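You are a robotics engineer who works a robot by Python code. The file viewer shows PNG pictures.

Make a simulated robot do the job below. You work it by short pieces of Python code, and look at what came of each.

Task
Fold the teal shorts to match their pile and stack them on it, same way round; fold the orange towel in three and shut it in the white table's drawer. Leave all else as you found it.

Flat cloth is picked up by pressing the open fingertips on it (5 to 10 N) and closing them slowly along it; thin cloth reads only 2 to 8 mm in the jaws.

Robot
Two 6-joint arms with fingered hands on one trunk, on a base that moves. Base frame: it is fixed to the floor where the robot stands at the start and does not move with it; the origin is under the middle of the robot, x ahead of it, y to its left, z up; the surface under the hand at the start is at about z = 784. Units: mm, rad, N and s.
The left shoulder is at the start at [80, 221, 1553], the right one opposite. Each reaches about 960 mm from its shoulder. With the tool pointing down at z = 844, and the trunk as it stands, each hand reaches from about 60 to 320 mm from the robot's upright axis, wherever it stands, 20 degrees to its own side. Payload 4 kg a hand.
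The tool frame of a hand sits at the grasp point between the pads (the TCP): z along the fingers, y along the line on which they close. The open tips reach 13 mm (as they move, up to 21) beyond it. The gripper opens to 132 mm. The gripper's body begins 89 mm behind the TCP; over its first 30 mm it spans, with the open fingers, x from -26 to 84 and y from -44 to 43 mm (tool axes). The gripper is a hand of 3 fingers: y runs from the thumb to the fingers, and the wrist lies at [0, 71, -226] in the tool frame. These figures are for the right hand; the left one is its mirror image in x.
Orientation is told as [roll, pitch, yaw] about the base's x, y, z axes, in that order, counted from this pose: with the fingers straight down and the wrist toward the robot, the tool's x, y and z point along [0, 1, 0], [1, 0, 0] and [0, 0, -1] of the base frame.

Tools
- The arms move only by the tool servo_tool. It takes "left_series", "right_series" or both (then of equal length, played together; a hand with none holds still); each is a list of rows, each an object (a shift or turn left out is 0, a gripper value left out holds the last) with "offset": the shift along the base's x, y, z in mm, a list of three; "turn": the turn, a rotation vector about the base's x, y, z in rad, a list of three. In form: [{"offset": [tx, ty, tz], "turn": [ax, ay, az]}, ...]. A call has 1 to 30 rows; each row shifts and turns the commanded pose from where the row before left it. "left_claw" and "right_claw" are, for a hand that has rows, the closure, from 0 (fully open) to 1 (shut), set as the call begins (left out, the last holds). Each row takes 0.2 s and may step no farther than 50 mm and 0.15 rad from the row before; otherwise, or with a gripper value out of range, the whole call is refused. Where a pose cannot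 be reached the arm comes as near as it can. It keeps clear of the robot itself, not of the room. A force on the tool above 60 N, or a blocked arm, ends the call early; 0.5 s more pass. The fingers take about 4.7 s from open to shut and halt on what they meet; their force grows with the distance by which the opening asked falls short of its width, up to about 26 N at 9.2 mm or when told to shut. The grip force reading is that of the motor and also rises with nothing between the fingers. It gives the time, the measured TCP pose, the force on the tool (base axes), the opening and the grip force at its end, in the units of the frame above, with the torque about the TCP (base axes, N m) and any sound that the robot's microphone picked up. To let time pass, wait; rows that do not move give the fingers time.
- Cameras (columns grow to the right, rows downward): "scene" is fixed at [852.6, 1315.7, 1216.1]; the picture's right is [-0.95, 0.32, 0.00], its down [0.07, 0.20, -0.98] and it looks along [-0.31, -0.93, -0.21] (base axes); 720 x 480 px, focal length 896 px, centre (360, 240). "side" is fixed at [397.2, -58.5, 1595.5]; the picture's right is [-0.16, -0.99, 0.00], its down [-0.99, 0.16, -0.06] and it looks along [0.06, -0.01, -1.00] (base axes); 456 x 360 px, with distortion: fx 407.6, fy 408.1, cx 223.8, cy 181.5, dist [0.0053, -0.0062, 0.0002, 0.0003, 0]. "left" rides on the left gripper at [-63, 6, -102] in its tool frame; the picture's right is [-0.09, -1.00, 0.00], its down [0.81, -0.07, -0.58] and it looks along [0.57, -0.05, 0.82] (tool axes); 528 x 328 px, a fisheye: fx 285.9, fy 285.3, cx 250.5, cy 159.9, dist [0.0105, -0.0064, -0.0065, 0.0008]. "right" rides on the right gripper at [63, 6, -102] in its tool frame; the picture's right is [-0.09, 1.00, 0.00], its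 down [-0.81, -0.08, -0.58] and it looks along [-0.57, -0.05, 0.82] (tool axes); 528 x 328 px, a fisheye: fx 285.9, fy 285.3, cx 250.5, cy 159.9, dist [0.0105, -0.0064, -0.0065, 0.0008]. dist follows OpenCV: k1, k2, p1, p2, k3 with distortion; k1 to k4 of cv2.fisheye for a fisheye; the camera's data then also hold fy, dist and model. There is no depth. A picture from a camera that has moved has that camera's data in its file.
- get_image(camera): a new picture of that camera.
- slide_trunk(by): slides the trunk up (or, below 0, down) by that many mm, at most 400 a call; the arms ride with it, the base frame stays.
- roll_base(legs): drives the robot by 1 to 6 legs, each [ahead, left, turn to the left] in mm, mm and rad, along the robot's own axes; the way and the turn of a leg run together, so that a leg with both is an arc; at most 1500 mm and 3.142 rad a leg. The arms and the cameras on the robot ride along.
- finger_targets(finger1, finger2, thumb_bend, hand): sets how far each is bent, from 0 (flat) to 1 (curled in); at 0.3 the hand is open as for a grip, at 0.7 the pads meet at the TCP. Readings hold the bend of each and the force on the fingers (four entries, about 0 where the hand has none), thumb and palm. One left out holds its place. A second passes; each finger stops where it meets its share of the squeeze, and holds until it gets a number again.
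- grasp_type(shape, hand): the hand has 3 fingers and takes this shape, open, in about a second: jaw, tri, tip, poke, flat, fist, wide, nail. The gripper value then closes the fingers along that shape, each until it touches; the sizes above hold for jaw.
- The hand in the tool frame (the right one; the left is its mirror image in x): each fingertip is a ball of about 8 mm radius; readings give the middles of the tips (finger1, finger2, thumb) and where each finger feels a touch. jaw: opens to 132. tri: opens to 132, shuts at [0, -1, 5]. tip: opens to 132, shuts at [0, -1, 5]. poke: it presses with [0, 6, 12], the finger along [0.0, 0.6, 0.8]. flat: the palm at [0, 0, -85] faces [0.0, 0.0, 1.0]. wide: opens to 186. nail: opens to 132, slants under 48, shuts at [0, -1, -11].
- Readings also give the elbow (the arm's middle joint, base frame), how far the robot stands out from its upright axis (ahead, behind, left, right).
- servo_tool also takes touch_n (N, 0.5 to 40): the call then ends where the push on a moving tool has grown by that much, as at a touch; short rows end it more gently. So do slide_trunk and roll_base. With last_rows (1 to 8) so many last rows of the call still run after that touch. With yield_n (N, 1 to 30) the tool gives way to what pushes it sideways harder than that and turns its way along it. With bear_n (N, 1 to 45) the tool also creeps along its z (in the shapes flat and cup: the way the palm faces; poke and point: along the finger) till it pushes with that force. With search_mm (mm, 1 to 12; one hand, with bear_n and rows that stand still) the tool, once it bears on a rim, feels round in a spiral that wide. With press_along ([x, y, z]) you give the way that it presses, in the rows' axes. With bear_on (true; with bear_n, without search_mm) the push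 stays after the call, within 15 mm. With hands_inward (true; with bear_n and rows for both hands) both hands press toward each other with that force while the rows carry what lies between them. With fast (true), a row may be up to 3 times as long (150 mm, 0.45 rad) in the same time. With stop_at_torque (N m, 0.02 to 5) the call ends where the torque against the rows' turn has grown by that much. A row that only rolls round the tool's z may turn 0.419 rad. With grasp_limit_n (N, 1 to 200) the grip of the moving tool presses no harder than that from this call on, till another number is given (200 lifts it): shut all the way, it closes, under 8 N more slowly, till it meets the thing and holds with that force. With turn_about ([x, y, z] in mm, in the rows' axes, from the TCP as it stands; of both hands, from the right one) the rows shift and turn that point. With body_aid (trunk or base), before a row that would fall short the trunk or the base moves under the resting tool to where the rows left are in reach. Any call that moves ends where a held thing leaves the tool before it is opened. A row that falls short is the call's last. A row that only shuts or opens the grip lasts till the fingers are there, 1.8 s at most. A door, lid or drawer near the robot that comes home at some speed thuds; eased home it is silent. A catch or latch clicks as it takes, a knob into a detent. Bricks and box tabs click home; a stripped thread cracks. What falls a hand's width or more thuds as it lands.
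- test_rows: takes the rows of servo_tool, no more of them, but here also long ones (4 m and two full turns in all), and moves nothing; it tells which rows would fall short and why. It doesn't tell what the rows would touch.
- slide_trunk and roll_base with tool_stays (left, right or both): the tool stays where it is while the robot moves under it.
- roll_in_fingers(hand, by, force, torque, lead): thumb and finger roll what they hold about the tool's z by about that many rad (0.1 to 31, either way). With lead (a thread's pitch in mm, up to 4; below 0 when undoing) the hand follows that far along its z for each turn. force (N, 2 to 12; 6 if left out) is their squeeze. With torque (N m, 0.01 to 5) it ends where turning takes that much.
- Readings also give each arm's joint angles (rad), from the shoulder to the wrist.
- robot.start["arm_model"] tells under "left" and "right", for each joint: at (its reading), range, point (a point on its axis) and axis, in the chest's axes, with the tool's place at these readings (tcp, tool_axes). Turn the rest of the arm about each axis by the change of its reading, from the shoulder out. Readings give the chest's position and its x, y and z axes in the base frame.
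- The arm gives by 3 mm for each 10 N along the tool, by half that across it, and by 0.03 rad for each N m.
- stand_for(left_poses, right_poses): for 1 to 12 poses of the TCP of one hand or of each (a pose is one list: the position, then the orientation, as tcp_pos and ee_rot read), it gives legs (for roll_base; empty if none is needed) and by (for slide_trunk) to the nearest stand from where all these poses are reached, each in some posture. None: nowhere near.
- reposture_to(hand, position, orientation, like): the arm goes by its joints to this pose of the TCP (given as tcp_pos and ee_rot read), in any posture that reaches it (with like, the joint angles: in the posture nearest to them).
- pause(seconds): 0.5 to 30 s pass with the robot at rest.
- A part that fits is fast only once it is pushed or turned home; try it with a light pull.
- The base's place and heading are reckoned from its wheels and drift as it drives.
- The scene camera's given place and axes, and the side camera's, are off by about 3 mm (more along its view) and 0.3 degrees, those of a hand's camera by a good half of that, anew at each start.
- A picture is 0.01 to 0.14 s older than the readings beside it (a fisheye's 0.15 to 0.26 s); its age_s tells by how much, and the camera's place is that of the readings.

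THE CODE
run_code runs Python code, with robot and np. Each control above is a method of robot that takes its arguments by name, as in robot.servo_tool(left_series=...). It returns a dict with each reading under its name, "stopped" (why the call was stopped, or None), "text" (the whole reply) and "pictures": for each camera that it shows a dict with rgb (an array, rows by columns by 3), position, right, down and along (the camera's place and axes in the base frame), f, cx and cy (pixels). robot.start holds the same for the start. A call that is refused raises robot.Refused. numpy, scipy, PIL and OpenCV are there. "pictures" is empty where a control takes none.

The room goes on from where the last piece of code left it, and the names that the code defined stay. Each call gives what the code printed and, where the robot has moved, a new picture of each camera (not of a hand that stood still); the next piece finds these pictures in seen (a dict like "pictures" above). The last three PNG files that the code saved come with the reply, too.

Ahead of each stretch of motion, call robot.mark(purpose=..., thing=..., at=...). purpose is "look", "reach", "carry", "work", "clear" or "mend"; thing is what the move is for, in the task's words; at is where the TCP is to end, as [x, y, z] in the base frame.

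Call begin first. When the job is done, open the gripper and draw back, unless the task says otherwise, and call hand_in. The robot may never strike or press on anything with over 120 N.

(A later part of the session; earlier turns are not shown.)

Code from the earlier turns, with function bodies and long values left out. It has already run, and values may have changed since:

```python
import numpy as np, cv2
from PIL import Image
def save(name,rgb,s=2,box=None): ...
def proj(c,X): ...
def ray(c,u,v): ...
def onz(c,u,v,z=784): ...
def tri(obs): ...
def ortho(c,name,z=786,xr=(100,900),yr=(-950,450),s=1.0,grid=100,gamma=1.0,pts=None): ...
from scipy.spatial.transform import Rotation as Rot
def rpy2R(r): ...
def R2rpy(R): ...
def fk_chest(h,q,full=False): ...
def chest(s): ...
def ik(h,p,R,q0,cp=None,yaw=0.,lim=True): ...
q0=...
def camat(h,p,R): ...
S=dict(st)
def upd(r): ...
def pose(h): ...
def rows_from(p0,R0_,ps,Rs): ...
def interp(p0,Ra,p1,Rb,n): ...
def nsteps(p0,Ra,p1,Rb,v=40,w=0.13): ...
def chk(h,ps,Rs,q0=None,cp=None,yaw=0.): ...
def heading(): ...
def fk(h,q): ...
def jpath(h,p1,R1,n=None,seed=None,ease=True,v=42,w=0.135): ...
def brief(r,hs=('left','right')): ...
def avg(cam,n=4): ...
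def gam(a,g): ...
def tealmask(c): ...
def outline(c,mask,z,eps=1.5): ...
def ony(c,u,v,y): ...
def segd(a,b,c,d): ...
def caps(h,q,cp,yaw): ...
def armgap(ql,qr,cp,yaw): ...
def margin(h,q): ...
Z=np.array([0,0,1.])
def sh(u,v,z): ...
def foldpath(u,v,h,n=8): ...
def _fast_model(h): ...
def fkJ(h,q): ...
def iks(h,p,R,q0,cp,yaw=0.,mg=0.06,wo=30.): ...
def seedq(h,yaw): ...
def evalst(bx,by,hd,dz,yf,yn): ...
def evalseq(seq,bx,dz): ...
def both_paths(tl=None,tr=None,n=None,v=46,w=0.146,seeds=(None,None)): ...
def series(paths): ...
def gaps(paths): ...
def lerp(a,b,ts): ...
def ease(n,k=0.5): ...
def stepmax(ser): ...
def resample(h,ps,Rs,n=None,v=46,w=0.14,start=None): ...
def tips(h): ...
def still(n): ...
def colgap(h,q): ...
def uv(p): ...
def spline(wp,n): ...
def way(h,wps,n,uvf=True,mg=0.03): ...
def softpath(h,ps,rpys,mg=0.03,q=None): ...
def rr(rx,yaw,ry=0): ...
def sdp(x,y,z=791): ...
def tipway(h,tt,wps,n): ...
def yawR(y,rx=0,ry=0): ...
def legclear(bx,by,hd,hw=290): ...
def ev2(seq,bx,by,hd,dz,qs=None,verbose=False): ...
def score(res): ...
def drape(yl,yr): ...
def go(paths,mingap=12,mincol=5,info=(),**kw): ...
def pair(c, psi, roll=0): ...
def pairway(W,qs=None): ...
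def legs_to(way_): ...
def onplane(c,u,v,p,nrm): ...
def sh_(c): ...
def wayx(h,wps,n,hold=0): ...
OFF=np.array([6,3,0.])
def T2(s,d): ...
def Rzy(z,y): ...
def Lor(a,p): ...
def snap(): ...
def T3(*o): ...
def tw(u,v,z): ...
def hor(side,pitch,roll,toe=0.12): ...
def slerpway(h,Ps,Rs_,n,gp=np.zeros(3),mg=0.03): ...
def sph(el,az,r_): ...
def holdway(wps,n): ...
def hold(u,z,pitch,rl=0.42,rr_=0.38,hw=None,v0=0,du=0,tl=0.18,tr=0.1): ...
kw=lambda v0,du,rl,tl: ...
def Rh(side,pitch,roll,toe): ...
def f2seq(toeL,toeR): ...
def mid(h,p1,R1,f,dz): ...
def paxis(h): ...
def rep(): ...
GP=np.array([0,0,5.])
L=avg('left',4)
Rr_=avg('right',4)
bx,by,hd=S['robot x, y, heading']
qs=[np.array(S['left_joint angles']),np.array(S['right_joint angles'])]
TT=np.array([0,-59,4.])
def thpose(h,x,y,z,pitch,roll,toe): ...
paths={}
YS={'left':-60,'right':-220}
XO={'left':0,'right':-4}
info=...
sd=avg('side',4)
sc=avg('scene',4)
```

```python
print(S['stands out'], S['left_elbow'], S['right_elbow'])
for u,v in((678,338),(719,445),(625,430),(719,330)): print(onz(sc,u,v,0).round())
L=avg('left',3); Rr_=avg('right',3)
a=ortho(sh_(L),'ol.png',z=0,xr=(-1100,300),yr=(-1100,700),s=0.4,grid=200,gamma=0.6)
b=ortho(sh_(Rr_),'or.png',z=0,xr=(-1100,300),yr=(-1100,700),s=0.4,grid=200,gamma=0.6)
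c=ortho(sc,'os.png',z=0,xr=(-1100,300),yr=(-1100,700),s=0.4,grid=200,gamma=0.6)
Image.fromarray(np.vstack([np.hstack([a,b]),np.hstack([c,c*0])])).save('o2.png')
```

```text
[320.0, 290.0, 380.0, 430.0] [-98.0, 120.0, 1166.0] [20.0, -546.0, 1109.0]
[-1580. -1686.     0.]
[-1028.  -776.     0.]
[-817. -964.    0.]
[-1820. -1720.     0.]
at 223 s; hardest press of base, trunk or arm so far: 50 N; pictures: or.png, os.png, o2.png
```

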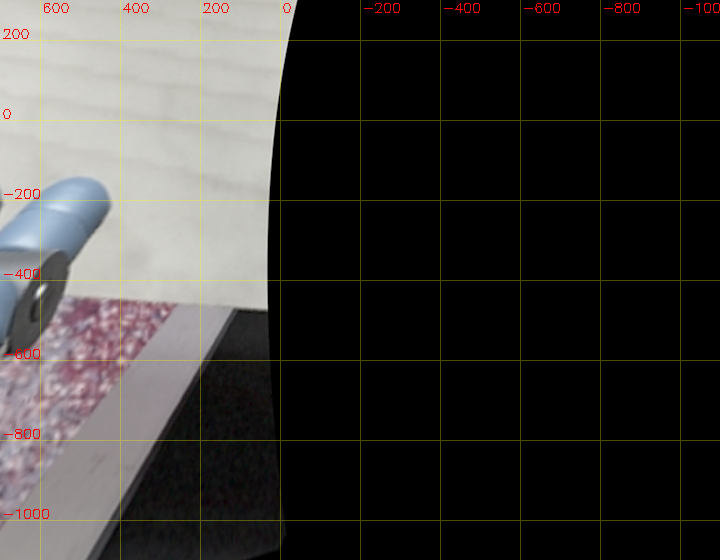

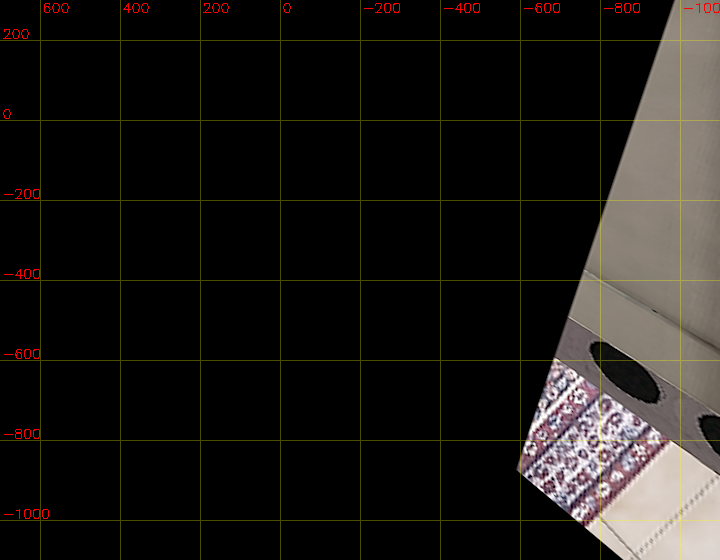

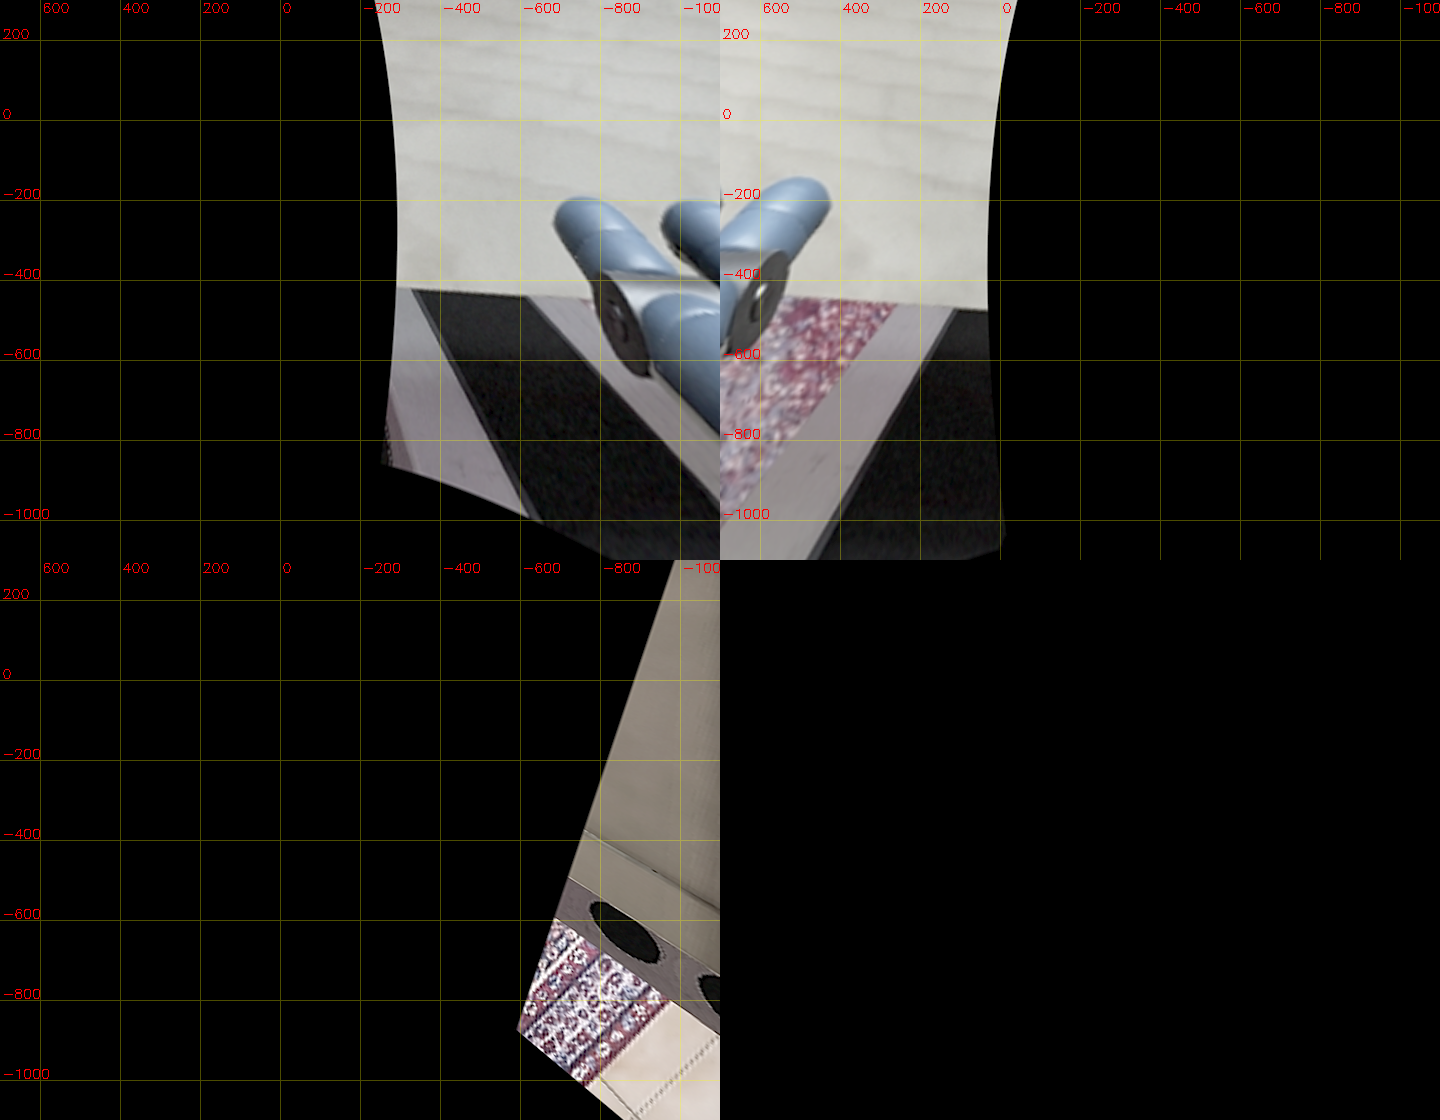

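```python
p=pose('right')[0]
robot.mark(purpose='reach',thing="white table's drawer",at=[float(p[0]-320),float(p[1]+17),float(p[2])])
r=upd(robot.roll_base(legs=[[-320,0,0]])); brief(r)
L=avg('left',3); Rr_=avg('right',3)
save('l.png',gam(L['rgb'],0.7),2); save('r.png',gam(Rr_['rgb'],0.7),2)
```

```text
t 225.3 stopped: None
left [-44.0, -43.5, 856.7] [0.222, -0.042, -3.068] F [0.8, -0.4, 0.1] open 99.9 grip 0.1 q [-0.365, -0.796, 0.0, 2.21, -0.211, -0.75, -2.456]
right [-47.8, -193.5, 856.5] [-0.223, -0.042, 3.032] F [-0.5, 0.2, -0.5] open 99.3 grip 0.0 q [-1.075, -0.503, 0.0, 2.086, -0.552, -1.152, -1.813]
chest [-284.5, -177.2, 1459.8] base [-275.3, -176.7, -0.059]
hardest press of base, trunk or arm so far: 50 N
at 225 s; hardest press of base, trunk or arm so far: 50 N; pictures: scene, right, left, side, l.png, r.png
```

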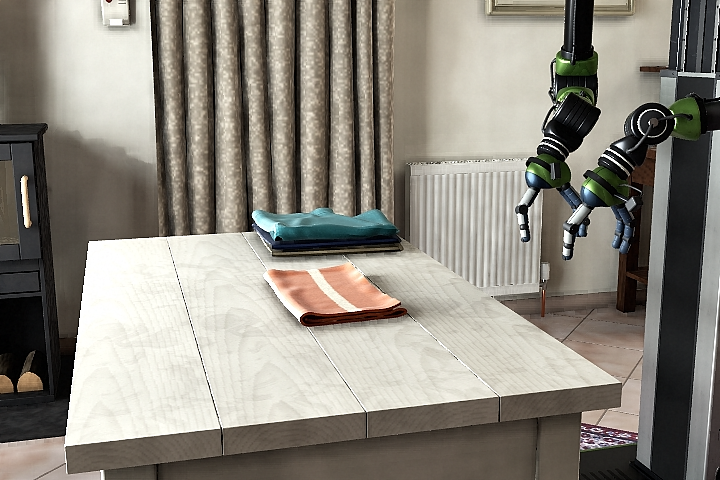

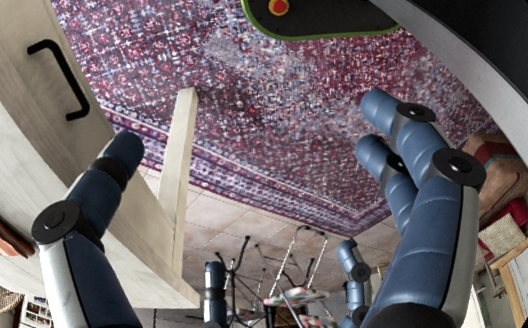

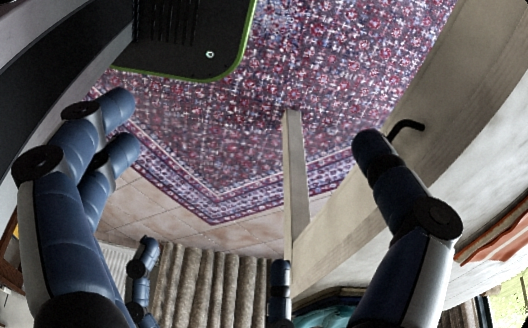

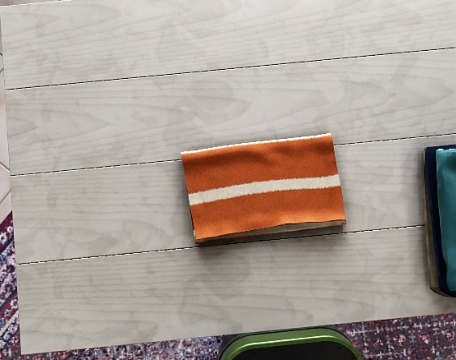

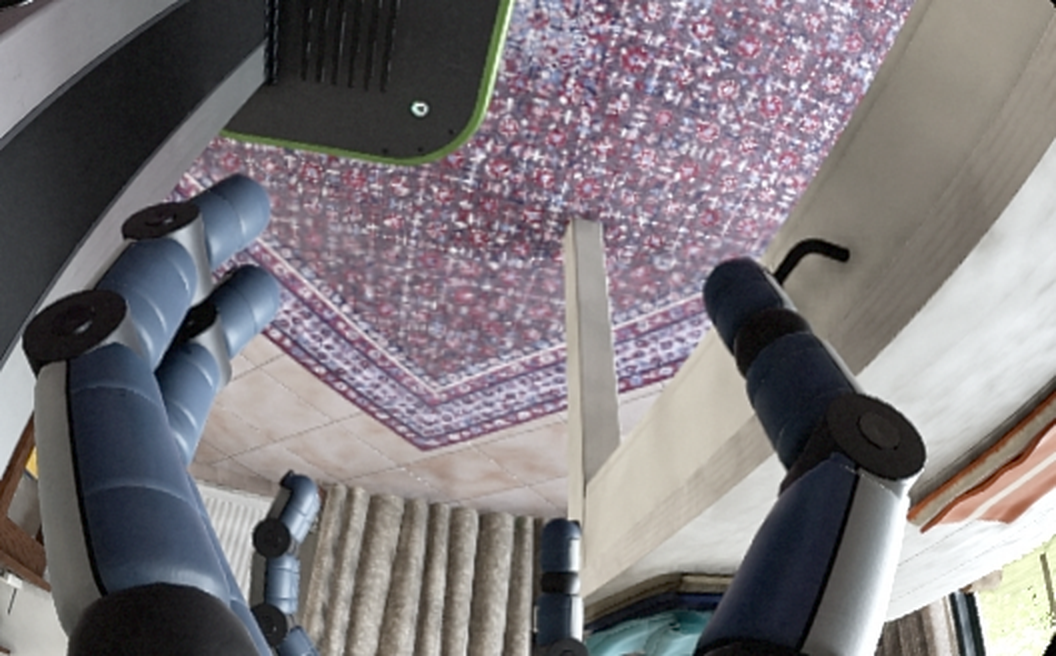

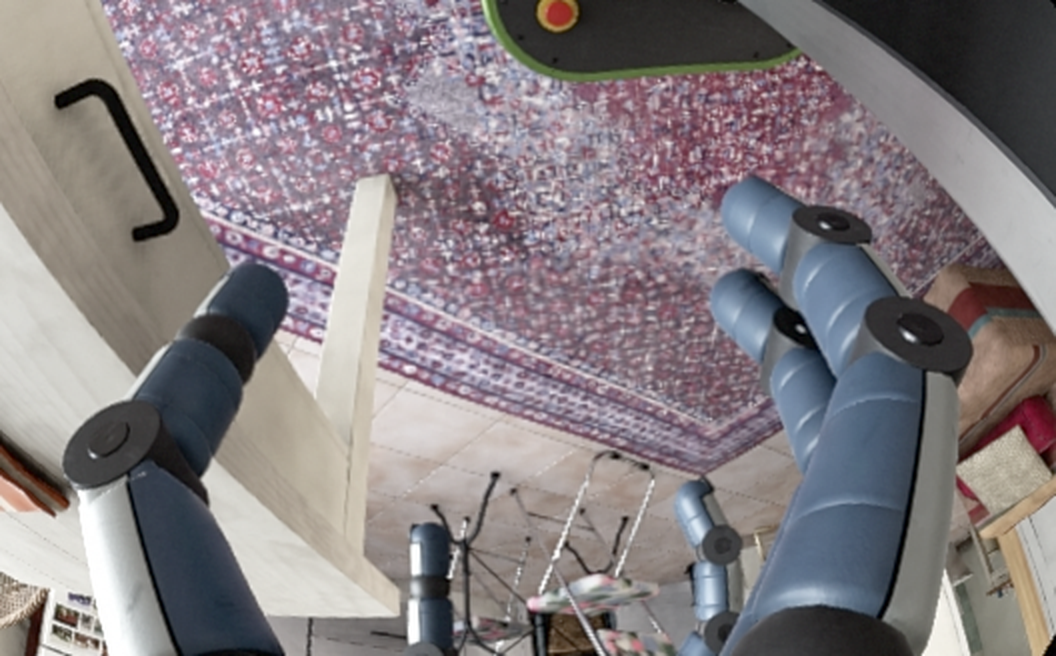

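```python
r=robot.get_image(camera='right'); print(r.keys()); print(r['text'][:1500])
L=avg('left',5); Rr_=avg('right',5); sc=avg('scene',3)
print(L['position'],camat('left',*pose('left'))['position'],Rr_['position'],camat('right',*pose('right'))['position'])
save('l.png',gam(L['rgb'],0.7),5,box=(328,0,528,200)); save('r.png',gam(Rr_['rgb'],0.7),5,box=(0,0,200,200))
save('sc.png',sc['rgb'],7,box=(505,180,655,275))
for h in('left','right'): print(h,((proj(sc,tips(h)-OFF)-[505,180]+0.5)*7).round())
```

```text
dict_keys(['stopped', 'text', 'taken', 'pictures'])
taken
[-53.4  40.  943. ] [-51.61  39.88 942.92] [ -59.4 -276.4  943. ] [ -59.2  -277.22  942.9 ]
left [[820. 487.]
 [765. 451.]
 [428. 521.]]
right [[502. 370.]
 [540. 369.]
 [138. 396.]]
at 225 s; hardest press of base, trunk or arm so far: 50 N; pictures: l.png, r.png, sc.png
```

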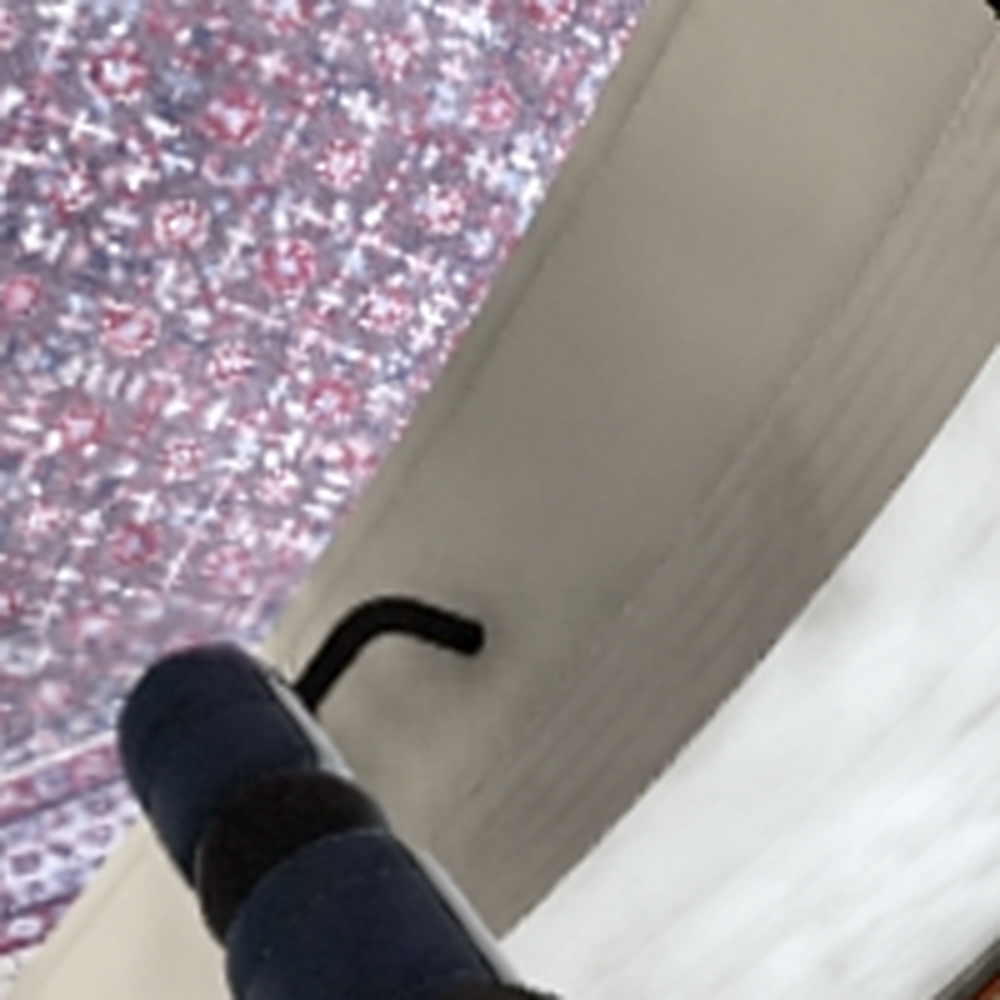

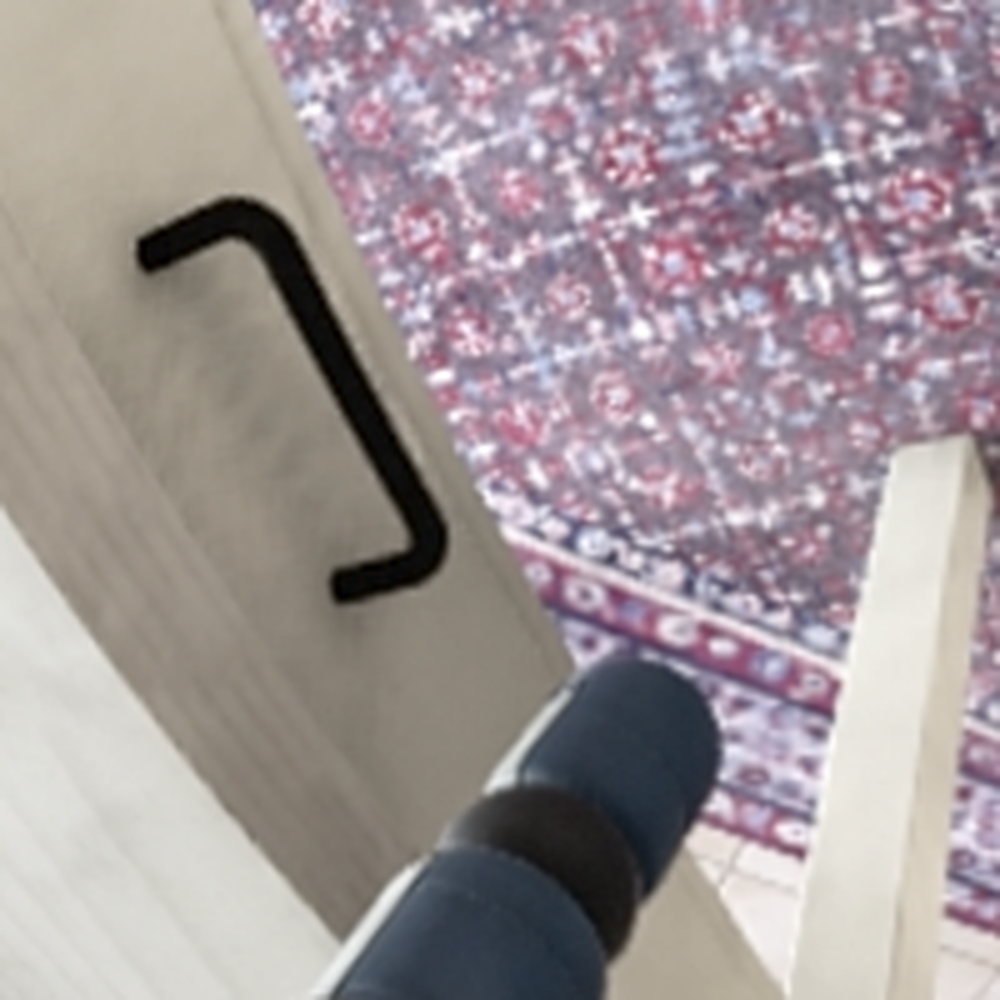

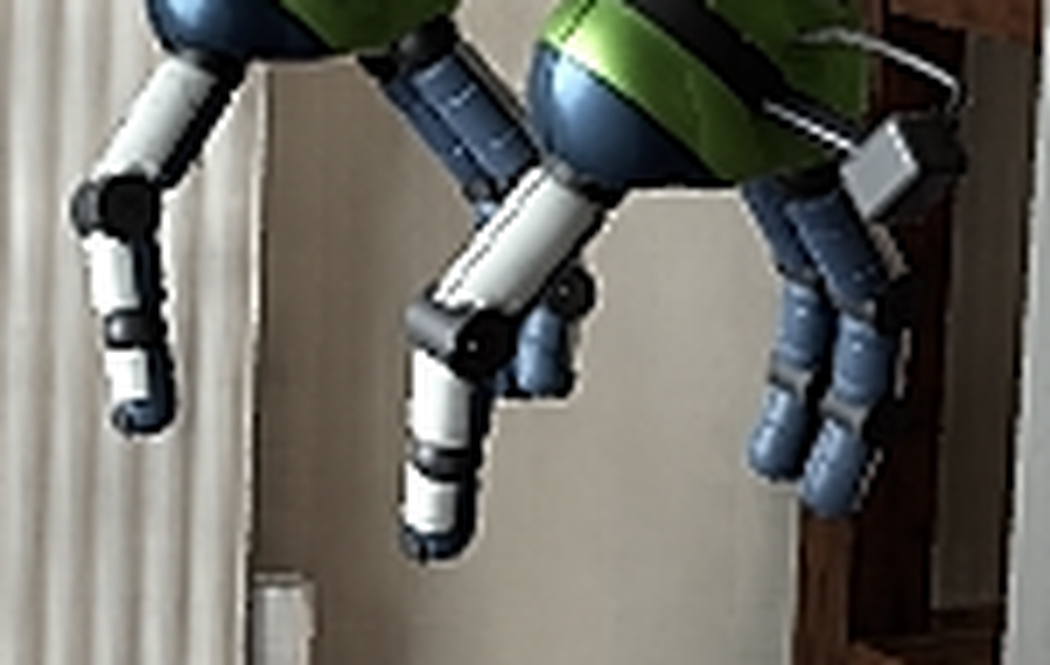

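```python
px=lambda u,v,x0=0:(x0+u/5-0.5,v/5-0.5)
Fl,e=T3((L,*px(476,637,328)),(Rr_,*px(340,586))); print('left foot',Fl,e)
zh=Fl[2]
for nm,c,u,v,x0 in(('right foot',Rr_,145,256,0),('bar a',Rr_,285,268,0),('bar mid',Rr_,352,395,0),('bar b',Rr_,418,505,0),('barL',L,312,685,328),('barL2',L,340,645,328),('edge1',Rr_,335,402,0),('edge2',Rr_,369,386,0)):
    print(nm,onz(c,*px(u,v,x0),zh).round(1))
thT=-0.059; nT=np.array([np.cos(thT),np.sin(thT),0]); vT=np.array([-np.sin(thT),np.cos(thT),0])
def front(c,name,P0,vr=(-420,420),zr=(580,810),s=1.6,g=0.7):
    vs=np.arange(vr[1],vr[0],-1/s); zs=np.arange(zr[1],zr[0],-1/s); Zg,Vg=np.meshgrid(zs,vs,indexing='ij')
    X=np.array([P0[0],P0[1],0])+Vg[...,None]*vT+Zg[...,None]*Z
    uv_=proj(c,X).astype(np.float32); im=gam(cv2.remap(np.ascontiguousarray(c['rgb']).astype(np.uint8),uv_[...,0],uv_[...,1],cv2.INTER_CUBIC),g).astype(np.uint8).copy()
    for v in range(-400,401,50):
        if vr[0]<v<vr[1]: q=int((vr[1]-v)*s); cv2.line(im,(q,0),(q,8),(255,0,0),1); cv2.putText(im,str(v),(q+2,18),0,0.4,(255,0,0),1)
    for z in range(580,820,20):
        q=int((zr[1]-z)*s); cv2.line(im,(0,q),(12,q),(255,0,0),1); cv2.putText(im,str(z),(14,q+4),0,0.4,(255,0,0),1)
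    return im
Fr=onz(Rr_,*px(145,256),zh); HC=(Fl+Fr)/2; print('centre on front',HC)
Image.fromarray(np.vstack([front(L,'',HC),front(Rr_,'',HC)])).save('f.png')
```

```text
left foot [ 186.3 -133.   681.9] [[1.1, 0.9], [1.1, -0.9]]
right foot [ 183.7 -232.9  681.9]
bar a [ 149.4 -214.1  681.9]
bar mid [ 151.4 -179.2  681.9]
bar b [ 152.1 -146.4  681.9]
barL [ 145.9 -159.8  681.9]
barL2 [ 146.6 -145.3  681.9]
edge1 [ 156.8 -179.3  681.9]
edge2 [ 145.7 -179.7  681.9]
centre on front [ 184.99 -182.93  681.9 ]
at 225 s; hardest press of base, trunk or arm so far: 50 N; pictures: f.png
```

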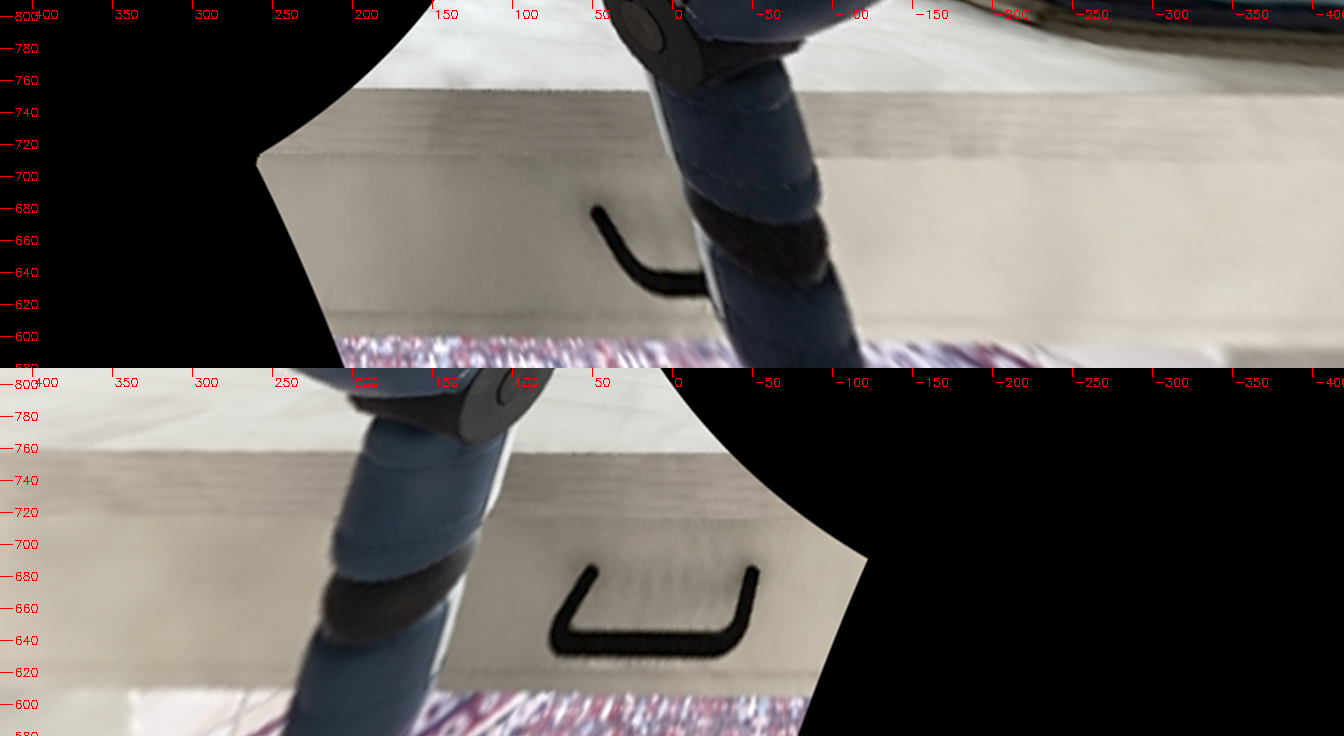

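```python
bx,by,hd=-283.,-177.,-0.059
BAR=np.array([149.,-181,682])
def Rdraw(h,yaw,dip,up=True):
    sg=1 if h=='right' else -1
    a=thT+sg*yaw; z=np.array([np.cos(a),np.sin(a),0]); 
    R=Rzy(z,[0,0,-1 if up else 1])
    return Rot.from_rotvec(vT*dip).as_matrix()@R   # dip about the bar's own axis
def colcaps(h,q,cp,yaw):
    C=Rot.from_euler('z',yaw).as_matrix(); out=[]
    for a,b,r_ in caps(h,q,cp,yaw)[1:]:
        Q=(np.array([a+(b-a)*t for t in np.linspace(0,1,9)])-cp)@C
        dx=Q[:,0]+53; dy=np.abs(Q[:,1])-115
        D=np.where((dx<0)&(dy<0),np.maximum(dx,dy),np.hypot(np.maximum(dx,0),np.maximum(dy,0))); out.append(D.min()-r_)
    return min(out)
for h in('right','left'):
 for dz in(-220,-300,-380):
  cp=np.array([bx,by,1557+dz])
  for yaw in(0.35,0.6,0.85):
   for dip in(0.1,0.35):
    R=Rdraw(h,yaw,dip); q=np.array(S[h+'_joint angles']); p0,Ra=pose(h); p0=p0+[0,0,0]
    for f in np.linspace(0.2,1,5):
        Rm=Rot.from_rotvec(Rot.from_matrix(R@Ra.T).as_rotvec()*f).as_matrix()@Ra
        q,e,o,_=iks(h,p0+(BAR-p0)*f,Rm,q,cp,hd)
    res=[]
    for t in(0,120,240,300,350):
        q,e,o,_=iks(h,BAR-nT*t,R,q,cp,hd); res.append((round(e),round(o),round(min(colgap(h,q),colcaps(h,q,cp,hd)))))
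        if t==0:q0=q
    print(h,dz,yaw,dip,res,np.round(q0,1),np.round(q,1))
```

```text
right -220 0.35 0.1 [(0, 3, 97), (0, 0, 48), (3, 35, 57), (4, 53, 79), (8, 69, 85)] [-0.9  0.2  0.   0.3 -2.7 -1.7 -0.2] [-1.8 -0.2  0.   0.5 -2.8 -1.9  0.1]
right -220 0.35 0.35 [(0, 0, 72), (0, 0, 71), (4, 38, 59), (4, 55, 79), (5, 68, 84)] [-0.9 -0.1  0.   0.9 -2.5 -1.3 -0.3] [-1.8 -0.7  0.   1.5 -2.6 -0.9 -0.1]
right -220 0.6 0.1 [(0, 9, 101), (0, 0, 68), (2, 22, 59), (3, 39, 79), (7, 55, 85)] [-0.8  0.1  0.   0.3 -2.8 -1.7 -0. ] [-1.8 -0.2  0.   0.5 -2.8 -1.9  0.1]
right -220 0.6 0.35 [(0, 5, 71), (0, 0, 95), (2, 25, 65), (3, 42, 86), (4, 55, 92)] [-0.7 -0.1  0.   0.9 -2.8 -1.2 -0. ] [-1.8 -0.5  0.   1.1 -2.8 -1.4  0. ]
right -220 0.85 0.1 [(1, 21, 102), (0, 8, 71), (1, 8, 60), (2, 26, 80), (5, 42, 85)] [-0.8  0.1  0.   0.3 -2.8 -1.7  0.1] [-1.8 -0.2  0.   0.5 -2.8 -1.9  0.1]
right -220 0.85 0.35 [(1, 18, 72), (0, 4, 93), (1, 12, 65), (2, 29, 85), (3, 42, 92)] [-0.7 -0.1  0.   0.8 -2.8 -1.3  0.1] [-1.8 -0.5  0.   1.  -2.8 -1.5  0.1]
right -300 0.35 0.1 [(0, 0, 74), (0, 0, 77), (3, 32, 44), (5, 50, 64), (6, 69, 90)] [-0.9 -0.2  0.   1.1 -2.7 -1.4 -0.4] [-1.8 -0.7  0.   1.5 -2.8 -1.2 -0.2]
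right -300 0.35 0.35 [(0, 0, 88), (0, 0, 71), (4, 38, 59), (4, 55, 78), (5, 68, 84)] [-0.9 -0.3  0.   1.4 -2.5 -1.  -0.5] [-1.8 -0.8  0.   1.8 -2.5 -0.8 -0.2]
right -300 0.6 0.1 [(0, 8, 73), (0, 0, 102), (2, 21, 49), (3, 38, 65), (6, 56, 91)] [-0.8 -0.2  0.   1.1 -2.8 -1.3 -0.2] [-1.8 -0.7  0.   1.5 -2.8 -1.2 -0.1]
right -300 0.6 0.35 [(0, 4, 78), (0, 0, 95), (2, 25, 65), (3, 42, 86), (4, 55, 91)] [-0.7 -0.3  0.   1.4 -2.8 -0.9 -0.1] [-1.8 -0.7  0.   1.5 -2.8 -1.2 -0.1]
right -300 0.85 0.1 [(1, 21, 72), (0, 8, 116), (1, 8, 57), (2, 26, 74), (5, 42, 91)] [-0.8 -0.2  0.   1.1 -2.8 -1.3 -0. ] [-1.8 -0.7  0.   1.5 -2.8 -1.3 -0.1]
right -300 0.85 0.35 [(1, 16, 76), (0, 4, 117), (1, 12, 65), (2, 29, 85), (3, 42, 91)] [-0.7 -0.3  0.   1.3 -2.8 -1.   0. ] [-1.8 -0.7  0.   1.4 -2.8 -1.3 -0. ]
right -380 0.35 0.1 [(0, 0, 91), (0, 0, 77), (3, 30, 32), (6, 51, 65), (6, 68, 89)] [-0.9 -0.3  0.   1.5 -2.6 -1.1 -0.5] [-1.8 -0.9  0.   1.8 -2.8 -1.  -0.2]
right -380 0.35 0.35 [(0, 0, 104), (0, 0, 71), (4, 37, 59), (4, 55, 78), (5, 68, 83)] [-0.9 -0.4  0.   1.7 -2.4 -0.9 -0.7] [-1.8 -0.9  0.   2.1 -2.4 -0.6 -0.4]
right -380 0.6 0.1 [(0, 7, 87), (0, 0, 102), (2, 20, 49), (4, 38, 70), (5, 55, 90)] [-0.8 -0.4  0.   1.5 -2.8 -1.  -0.2] [-1.8 -0.8  0.   1.8 -2.8 -1.1 -0.2]
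right -380 0.6 0.35 [(0, 2, 91), (0, 0, 95), (2, 25, 64), (3, 42, 86), (4, 55, 91)] [-0.7 -0.4  0.   1.7 -2.8 -0.7 -0.1] [-1.8 -0.8  0.   1.8 -2.8 -1.1 -0.1]
right -380 0.85 0.1 [(1, 20, 86), (0, 8, 116), (1, 8, 57), (2, 26, 74), (4, 41, 91)] [-0.7 -0.4  0.   1.5 -2.8 -1.  -0.1] [-1.8 -0.8  0.   1.8 -2.8 -1.1 -0.2]
right -380 0.85 0.35 [(0, 0, 52), (0, 1, 117), (1, 19, 93), (2, 31, 93), (3, 42, 93)] [-0.4 -0.4  0.   1.6 -0.4  0.8 -2.4] [-1.5 -0.8  0.   1.8  0.1  1.1 -2.9]
left -220 0.35 0.1 [(0, 1, 99), (0, 0, 69), (4, 38, 95), (5, 55, 113), (9, 73, 105)] [-0.7  0.1  0.   0.3 -2.8 -1.8 -0.1] [-1.8 -0.3  0.   0.6 -2.8 -1.9  0.2]
left -220 0.35 0.35 [(0, 0, 71), (0, 0, 71), (3, 41, 100), (4, 56, 113), (5, 70, 103)] [-0.7 -0.2  0.   1.  -2.7 -1.2 -0.2] [-1.6 -0.8  0.   1.5 -2.8 -0.9  0.2]
left -220 0.6 0.1 [(0, 12, 100), (0, 0, 78), (2, 25, 96), (4, 42, 114), (8, 59, 104)] [-0.7  0.1  0.   0.3 -2.8 -1.8  0. ] [-1.8 -0.3  0.   0.6 -2.8 -1.9  0.2]
left -220 0.6 0.35 [(0, 0, 61), (0, 8, 86), (0, 0, -117), (0, 0, -82), (0, 0, -64)] [-0.4 -0.2  0.   0.9 -0.1  1.2 -2.9] [ 0.4 -0.7  0.   0.8 -0.8  1.9 -2.8]
left -220 0.85 0.1 [(0, 4, 140), (0, 0, 67), (1, 7, -59), (0, 6, -25), (0, 8, -15)] [-0.1  0.1  0.   0.3 -0.5  1.8 -2.8] [ 0.1 -0.6  0.   0.8 -0.9  1.9 -2.9]
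left -220 0.85 0.35 [(0, 0, 75), (0, 0, 54), (0, 0, -73), (0, 0, -37), (0, 0, -24)] [-0.2 -0.1  0.   0.8 -0.5  1.4 -2.5] [ 0.2 -0.6  0.   0.8 -0.8  1.9 -2.7]
left -300 0.35 0.1 [(0, 0, 73), (0, 0, 77), (3, 36, 78), (6, 54, 102), (7, 72, 100)] [-0.7 -0.2  0.   1.1 -2.8 -1.3 -0.3] [-1.8 -0.8  0.   1.6 -2.8 -1.1 -0.1]
left -300 0.35 0.35 [(0, 0, 88), (0, 0, 71), (3, 41, 100), (4, 56, 112), (5, 69, 102)] [-0.7 -0.4  0.   1.4 -2.6 -1.  -0.4] [-1.6 -0.9  0.   1.8 -2.8 -0.7  0.1]
left -300 0.6 0.1 [(0, 12, 72), (0, 0, 105), (2, 24, 81), (4, 41, 103), (6, 59, 101)] [-0.7 -0.3  0.   1.2 -2.8 -1.3 -0.1] [-1.8 -0.8  0.   1.6 -2.8 -1.2 -0. ]
left -300 0.6 0.35 [(0, 8, 78), (0, 0, 99), (2, 27, 100), (3, 43, 116), (4, 57, 103)] [-0.6 -0.4  0.   1.4 -2.8 -0.9 -0.1] [-1.7 -0.9  0.   1.7 -2.8 -1.   0.1]
left -300 0.85 0.1 [(0, 0, 51), (0, 0, 56), (0, 2, -105), (0, 0, -52), (0, 1, -34)] [-0.1 -0.2  0.   1.  -0.5  1.5 -2.6] [ 0.2 -0.8  0.   1.2 -0.8  1.9 -2.7]
left -300 0.85 0.35 [(0, 0, 35), (0, 0, 75), (0, 0, -111), (0, 0, -57), (0, 0, -39)] [-0.2 -0.3  0.   1.3 -0.5  1.1 -2.4] [ 0.2 -0.9  0.   1.3 -0.8  1.7 -2.5]
left -380 0.35 0.1 [(0, 0, 90), (0, 0, 77), (3, 34, 57), (6, 55, 109), (6, 72, 99)] [-0.7 -0.4  0.   1.5 -2.8 -1.1 -0.4] [-1.8 -1.   0.   1.9 -2.8 -1.  -0.2]
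left -380 0.35 0.35 [(0, 0, 104), (0, 0, 71), (3, 41, 99), (4, 56, 111), (5, 69, 102)] [-0.7 -0.5  0.   1.8 -2.5 -0.8 -0.5] [-1.5 -1.1  0.   2.1 -2.8 -0.6  0.1]
left -380 0.6 0.1 [(0, 11, 88), (0, 0, 105), (2, 24, 81), (4, 42, 111), (6, 59, 100)] [-0.7 -0.4  0.   1.6 -2.8 -1.  -0.2] [-1.8 -1.   0.   1.9 -2.8 -1.  -0.1]
left -380 0.6 0.35 [(0, 0, 70), (0, 9, 113), (0, 0, -190), (0, 4, -124), (1, 9, -93)] [-0.4 -0.5  0.   1.7 -0.1  0.7 -2.9] [ 0.3 -1.1  0.   1.6 -0.7  1.8 -2.6]
left -380 0.85 0.1 [(0, 0, 31), (0, 0, 75), (0, 0, -143), (0, 0, -69), (0, 0, -47)] [-0.1 -0.3  0.   1.5 -0.5  1.2 -2.4] [ 0.2 -1.   0.   1.5 -0.8  1.9 -2.6]
left -380 0.85 0.35 [(0, 0, 30), (0, 0, 92), (0, 0, -136), (0, 0, -69), (0, 2, -45)] [-0.2 -0.4  0.   1.6 -0.6  0.9 -2.2] [ 0.2 -1.1  0.   1.7 -0.8  1.6 -2.4]
at 225 s; hardest press of base, trunk or arm so far: 50 N; pictures: none, as the robot has not moved
```

```python
def pk(x,z,pitch,ro=0.15,toe=0.1,yc=-137,hw=95):
    out=[]
    for h,sg in(('left',1),('right',-1)):
        R=Rh(h,pitch,ro,toe); out+=[np.array([x+sg*2,yc+sg*hw,z])-R@GP,R]
    return tuple(out)
seqP=[pk(350,850,-0.2),pk(350,798,-0.2),pk(358,800,-0.4),pk(440,900,-0.3),pk(470,965,-0.2),pk(300,975,-0.1),pk(110,940,0,yc=-175),pk(90,790,0,yc=-175),pk(20,700,0,yc=-172),pk(-40,650,0,yc=-170)]
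def pulltest(h,bx,by,hd,dz,yaw,dip,ts=(0,150,250,300,350)):
    cp=np.array([bx,by,1557+dz]); R=Rdraw(h,yaw,dip); q=np.array(S[h+'_joint angles']); p0,Ra=pose(h); p0=p0+[bx+283,by+177,0]
    for f in np.linspace(0.1,1,10):
        Rm=Rot.from_rotvec(Rot.from_matrix(R@Ra.T).as_rotvec()*f).as_matrix()@Ra
        q,e,o,_=iks(h,p0+(BAR-p0)*f,Rm,q,cp,hd)
    res=[]
    for t in ts:
        q,e,o,_=iks(h,BAR-nT*t,R,q,cp,hd); res.append((round(e),round(o),round(min(colgap(h,q),colcaps(h,q,cp,hd)))))
        if t==0:q0=q
    return res,np.round(q0,1),np.round(q,1)
qs=[np.array(S['left_joint angles']),np.array(S['right_joint angles'])]
for bx_,by_ in((-430,-168),(-480,-165),(-450,-110)):
  for dz in(-280,-360,-440):
    res,q=ev2(seqP,bx_,by_,hd,dz,qs); print(bx_,by_,dz,'P',res)
    for yaw in (0.15,0.35,0.55): print('     R',yaw,*pulltest('right',bx_,by_,hd,dz,yaw,0.3))
```

```text
-430 -168 -280 P [(0, 0, 91, 306, 0), (0, 0, 91, 299, 0), (0, 0, 75, 266, 0), (0, 0, 83, 370, 0), (0, 5, 96, 407, 0), (0, 0, 98, 320, 0), (0, 0, 105, 198, 0), (0, 0, 105, 107, 0), (0, 0, 105, 60, 0), (0, 0, 105, 67, 0)]
     R 0.15 [(0, 0, 102), (0, 0, 79), (0, 0, 78), (0, 0, 28), (4, 25, -7)] [-0.7  0.1  0.   0.9 -2.6 -1.1 -0.4] [-1.8 -0.2  0.   1.4 -1.5 -1.9 -1.3]
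     R 0.35 [(0, 2, 99), (0, 0, 81), (0, 0, 88), (0, 0, 38), (3, 23, 41)] [-0.6  0.1  0.   0.9 -2.8 -1.  -0.2] [-1.8 -0.5  0.   1.3 -2.2 -1.6 -0.6]
     R 0.55 [(0, 12, 96), (0, 2, 75), (0, 0, 107), (0, 0, 57), (2, 13, 42)] [-0.5  0.1  0.   0.9 -2.8 -1.  -0.1] [-1.8 -0.5  0.   1.3 -2.2 -1.6 -0.6]
-430 -168 -360 P [(0, 0, 91, 323, 0), (0, 0, 91, 312, 0), (0, 0, 75, 280, 0), (0, 0, 83, 379, 0), (0, 3, 94, 413, 0), (0, 0, 98, 347, 0), (3, 1, 108, 247, 0), (0, 0, 105, 140, 0), (0, 0, 105, 62, 0), (0, 0, 105, 67, 0)]
     R 0.15 [(0, 0, 79), (0, 0, 97), (0, 0, 78), (0, 0, 28), (4, 25, -7)] [-0.7 -0.   0.   1.3 -2.5 -0.9 -0.6] [-1.8 -0.2  0.   1.7 -1.6 -1.9 -1.5]
     R 0.35 [(0, 0, 75), (0, 0, 100), (0, 0, 88), (0, 0, 38), (3, 23, 41)] [-0.5 -0.1  0.   1.3 -2.8 -0.8 -0.2] [-1.8 -0.6  0.   1.7 -2.2 -1.5 -0.8]
     R 0.55 [(0, 10, 74), (0, 1, 89), (0, 0, 107), (0, 0, 57), (2, 13, 42)] [-0.5 -0.1  0.   1.4 -2.8 -0.7 -0.1] [-1.8 -0.6  0.   1.7 -2.2 -1.5 -0.7]
-430 -168 -440 P [(0, 0, 91, 344, 0), (0, 0, 91, 330, 0), (0, 0, 75, 301, 0), (0, 0, 83, 391, 0), (0, 4, 94, 414, 0), (0, 0, 98, 373, 0), (17, 14, 125, 271, 1), (0, 0, 105, 191, 0), (0, 0, 105, 81, 0), (0, 0, 105, 66, 0)]
     R 0.15 [(0, 0, 72), (0, 0, 106), (0, 0, 78), (0, 0, 28), (4, 24, -9)] [-0.7 -0.1  0.   1.6 -2.3 -0.7 -0.9] [-1.8 -0.2  0.   1.9 -1.8 -1.9 -1.8]
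     R 0.35 [(0, 0, 67), (0, 0, 109), (0, 0, 88), (0, 0, 38), (3, 23, 40)] [-0.5 -0.1  0.   1.6 -2.7 -0.5 -0.4] [-1.8 -0.7  0.   2.  -2.2 -1.4 -1. ]
     R 0.55 [(0, 8, 66), (0, 0, 99), (0, 0, 107), (0, 0, 57), (2, 13, 42)] [-0.5 -0.1  0.   1.7 -2.8 -0.5 -0.2] [-1.8 -0.7  0.   2.  -2.2 -1.4 -0.9]
-480 -165 -280 P [(0, 0, 91, 349, 0), (0, 0, 91, 348, 0), (0, 0, 75, 316, 0), (0, 13, 101, 394, 2), (11, 24, 114, 404, 4), (0, 0, 98, 351, 0), (0, 0, 105, 233, 0), (0, 0, 105, 150, 0), (0, 0, 105, 76, 0), (0, 0, 105, 61, 0)]
     R 0.15 [(0, 0, 149), (0, 0, 72), (0, 0, 91), (0, 0, 78), (0, 0, 28)] [-0.6  0.3  0.   0.6 -2.7 -1.2 -0.3] [-1.7 -0.2  0.   1.2 -1.9 -1.8 -1. ]
     R 0.35 [(0, 5, 141), (0, 0, 70), (0, 0, 102), (0, 0, 88), (0, 0, 38)] [-0.5  0.2  0.   0.7 -2.8 -1.1 -0.2] [-1.7 -0.3  0.   1.3 -2.  -1.7 -0.8]
     R 0.55 [(0, 15, 136), (0, 6, 68), (0, 0, 97), (0, 0, 107), (0, 0, 57)] [-0.5  0.2  0.   0.8 -2.8 -1.  -0.1] [-1.6 -0.4  0.   1.3 -2.2 -1.5 -0.6]
-480 -165 -360 P [(0, 0, 91, 360, 0), (0, 0, 91, 352, 0), (0, 0, 75, 321, 0), (0, 6, 89, 407, 1), (8, 19, 109, 413, 2), (0, 0, 98, 372, 0), (0, 0, 105, 282, 0), (0, 0, 105, 181, 0), (0, 0, 105, 88, 0), (0, 0, 105, 62, 0)]
     R 0.15 [(0, 0, 100), (0, 0, 79), (0, 0, 106), (0, 0, 78), (0, 0, 28)] [-0.6  0.1  0.   1.2 -2.6 -0.8 -0.5] [-1.7 -0.4  0.   1.6 -1.9 -1.7 -1.2]
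     R 0.35 [(0, 3, 97), (0, 0, 76), (0, 0, 113), (0, 0, 88), (0, 0, 38)] [-0.5  0.   0.   1.2 -2.8 -0.7 -0.2] [-1.7 -0.5  0.   1.7 -2.  -1.6 -1. ]
     R 0.55 [(0, 12, 95), (0, 5, 70), (0, 0, 117), (0, 0, 107), (0, 0, 57)] [-0.5  0.   0.   1.2 -2.8 -0.7 -0.1] [-1.6 -0.6  0.   1.7 -2.2 -1.4 -0.8]
-480 -165 -440 P [(0, 0, 91, 374, 0), (0, 0, 91, 364, 0), (0, 0, 75, 337, 0), (0, 3, 86, 413, 0), (9, 18, 108, 416, 2), (0, 0, 98, 391, 0), (10, 7, 117, 309, 1), (0, 0, 105, 226, 0), (0, 0, 105, 119, 0), (0, 0, 105, 63, 0)]
     R 0.15 [(0, 0, 88), (0, 0, 87), (0, 0, 107), (0, 0, 78), (0, 0, 28)] [-0.6  0.   0.   1.5 -2.4 -0.6 -0.8] [-1.7 -0.4  0.   1.9 -2.  -1.6 -1.4]
     R 0.35 [(0, 0, 84), (0, 0, 84), (0, 0, 112), (0, 0, 88), (0, 0, 38)] [-0.5 -0.   0.   1.5 -2.8 -0.5 -0.3] [-1.7 -0.6  0.   1.9 -2.  -1.5 -1.2]
     R 0.55 [(0, 0, 87), (0, 3, 65), (0, 10, 105), (1, 15, 115), (1, 21, 117)] [-0.3 -0.   0.   1.5 -0.2  0.5 -2.7] [-0.8 -0.8  0.   2.  -0.   0.8 -2.9]
-450 -110 -280 P [(0, 0, 91, 321, 0), (0, 0, 91, 317, 0), (0, 0, 75, 286, 0), (0, 0, 83, 387, 0), (4, 9, 97, 418, 1), (0, 0, 98, 334, 0), (0, 0, 105, 211, 0), (0, 0, 105, 129, 0), (0, 0, 105, 63, 0), (0, 0, 105, 55, 0)]
     R 0.15 [(0, 0, 104), (0, 0, 78), (0, 0, 101), (0, 0, 51), (5, 26, 46)] [-0.5  0.1  0.   0.9 -2.8 -1.  -0.3] [-1.8 -0.4  0.   1.  -2.2 -1.9 -0.7]
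     R 0.35 [(0, 8, 100), (0, 0, 69), (0, 0, 112), (0, 0, 62), (3, 18, 64)] [-0.4  0.   0.   1.  -2.8 -1.  -0.2] [-1.8 -0.6  0.   1.3 -2.1 -1.7 -0.6]
     R 0.55 [(1, 18, 97), (0, 10, 67), (0, 1, 108), (0, 0, 85), (1, 8, 67)] [-0.4  0.   0.   1.  -2.8 -0.9 -0.1] [-1.8 -0.6  0.   1.3 -2.1 -1.7 -0.6]
-450 -110 -360 P [(0, 0, 91, 337, 0), (0, 0, 91, 326, 0), (0, 0, 75, 295, 0), (0, 0, 83, 394, 0), (2, 6, 95, 424, 1), (0, 0, 98, 363, 0), (0, 0, 105, 260, 0), (0, 0, 105, 159, 0), (0, 0, 105, 74, 0), (0, 0, 105, 56, 0)]
     R 0.15 [(0, 0, 77), (0, 0, 95), (0, 0, 101), (0, 0, 51), (5, 24, 33)] [-0.5 -0.1  0.   1.3 -2.7 -0.8 -0.4] [-1.8 -0.4  0.   1.3 -2.3 -1.9 -1. ]
     R 0.35 [(0, 6, 75), (0, 0, 82), (0, 0, 112), (0, 0, 62), (3, 18, 63)] [-0.4 -0.1  0.   1.4 -2.8 -0.7 -0.2] [-1.8 -0.7  0.   1.7 -2.2 -1.6 -0.8]
     R 0.55 [(0, 0, 80), (0, 0, 55), (0, 5, 104), (1, 10, 111), (1, 17, 102)] [-0.2 -0.1  0.   1.3 -0.3  0.8 -2.6] [-0.7 -0.8  0.   1.7 -0.   1.  -2.9]
-450 -110 -440 P [(0, 0, 91, 359, 0), (0, 0, 91, 344, 0), (0, 0, 75, 315, 0), (0, 0, 83, 407, 0), (2, 7, 96, 425, 1), (0, 0, 98, 390, 0), (12, 13, 122, 281, 1), (0, 0, 105, 203, 0), (0, 0, 105, 102, 0), (0, 0, 105, 55, 0)]
     R 0.15 [(0, 0, 68), (0, 0, 106), (0, 0, 101), (0, 0, 51), (4, 18, 6)] [-0.5 -0.1  0.   1.6 -2.5 -0.6 -0.6] [-1.8 -0.4  0.   1.9 -1.9 -1.9 -1.7]
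     R 0.35 [(0, 4, 64), (0, 0, 94), (0, 0, 112), (0, 0, 62), (3, 18, 63)] [-0.4 -0.1  0.   1.7 -2.8 -0.5 -0.2] [-1.8 -0.8  0.   2.  -2.1 -1.5 -0.9]
     R 0.55 [(0, 0, 63), (0, 0, 64), (0, 5, 107), (1, 10, 111), (1, 17, 101)] [-0.2 -0.1  0.   1.6 -0.4  0.6 -2.5] [-0.7 -0.9  0.   2.  -0.   0.9 -2.9]
at 225 s; hardest press of base, trunk or arm so far: 50 N; pictures: none, as the robot has not moved
```

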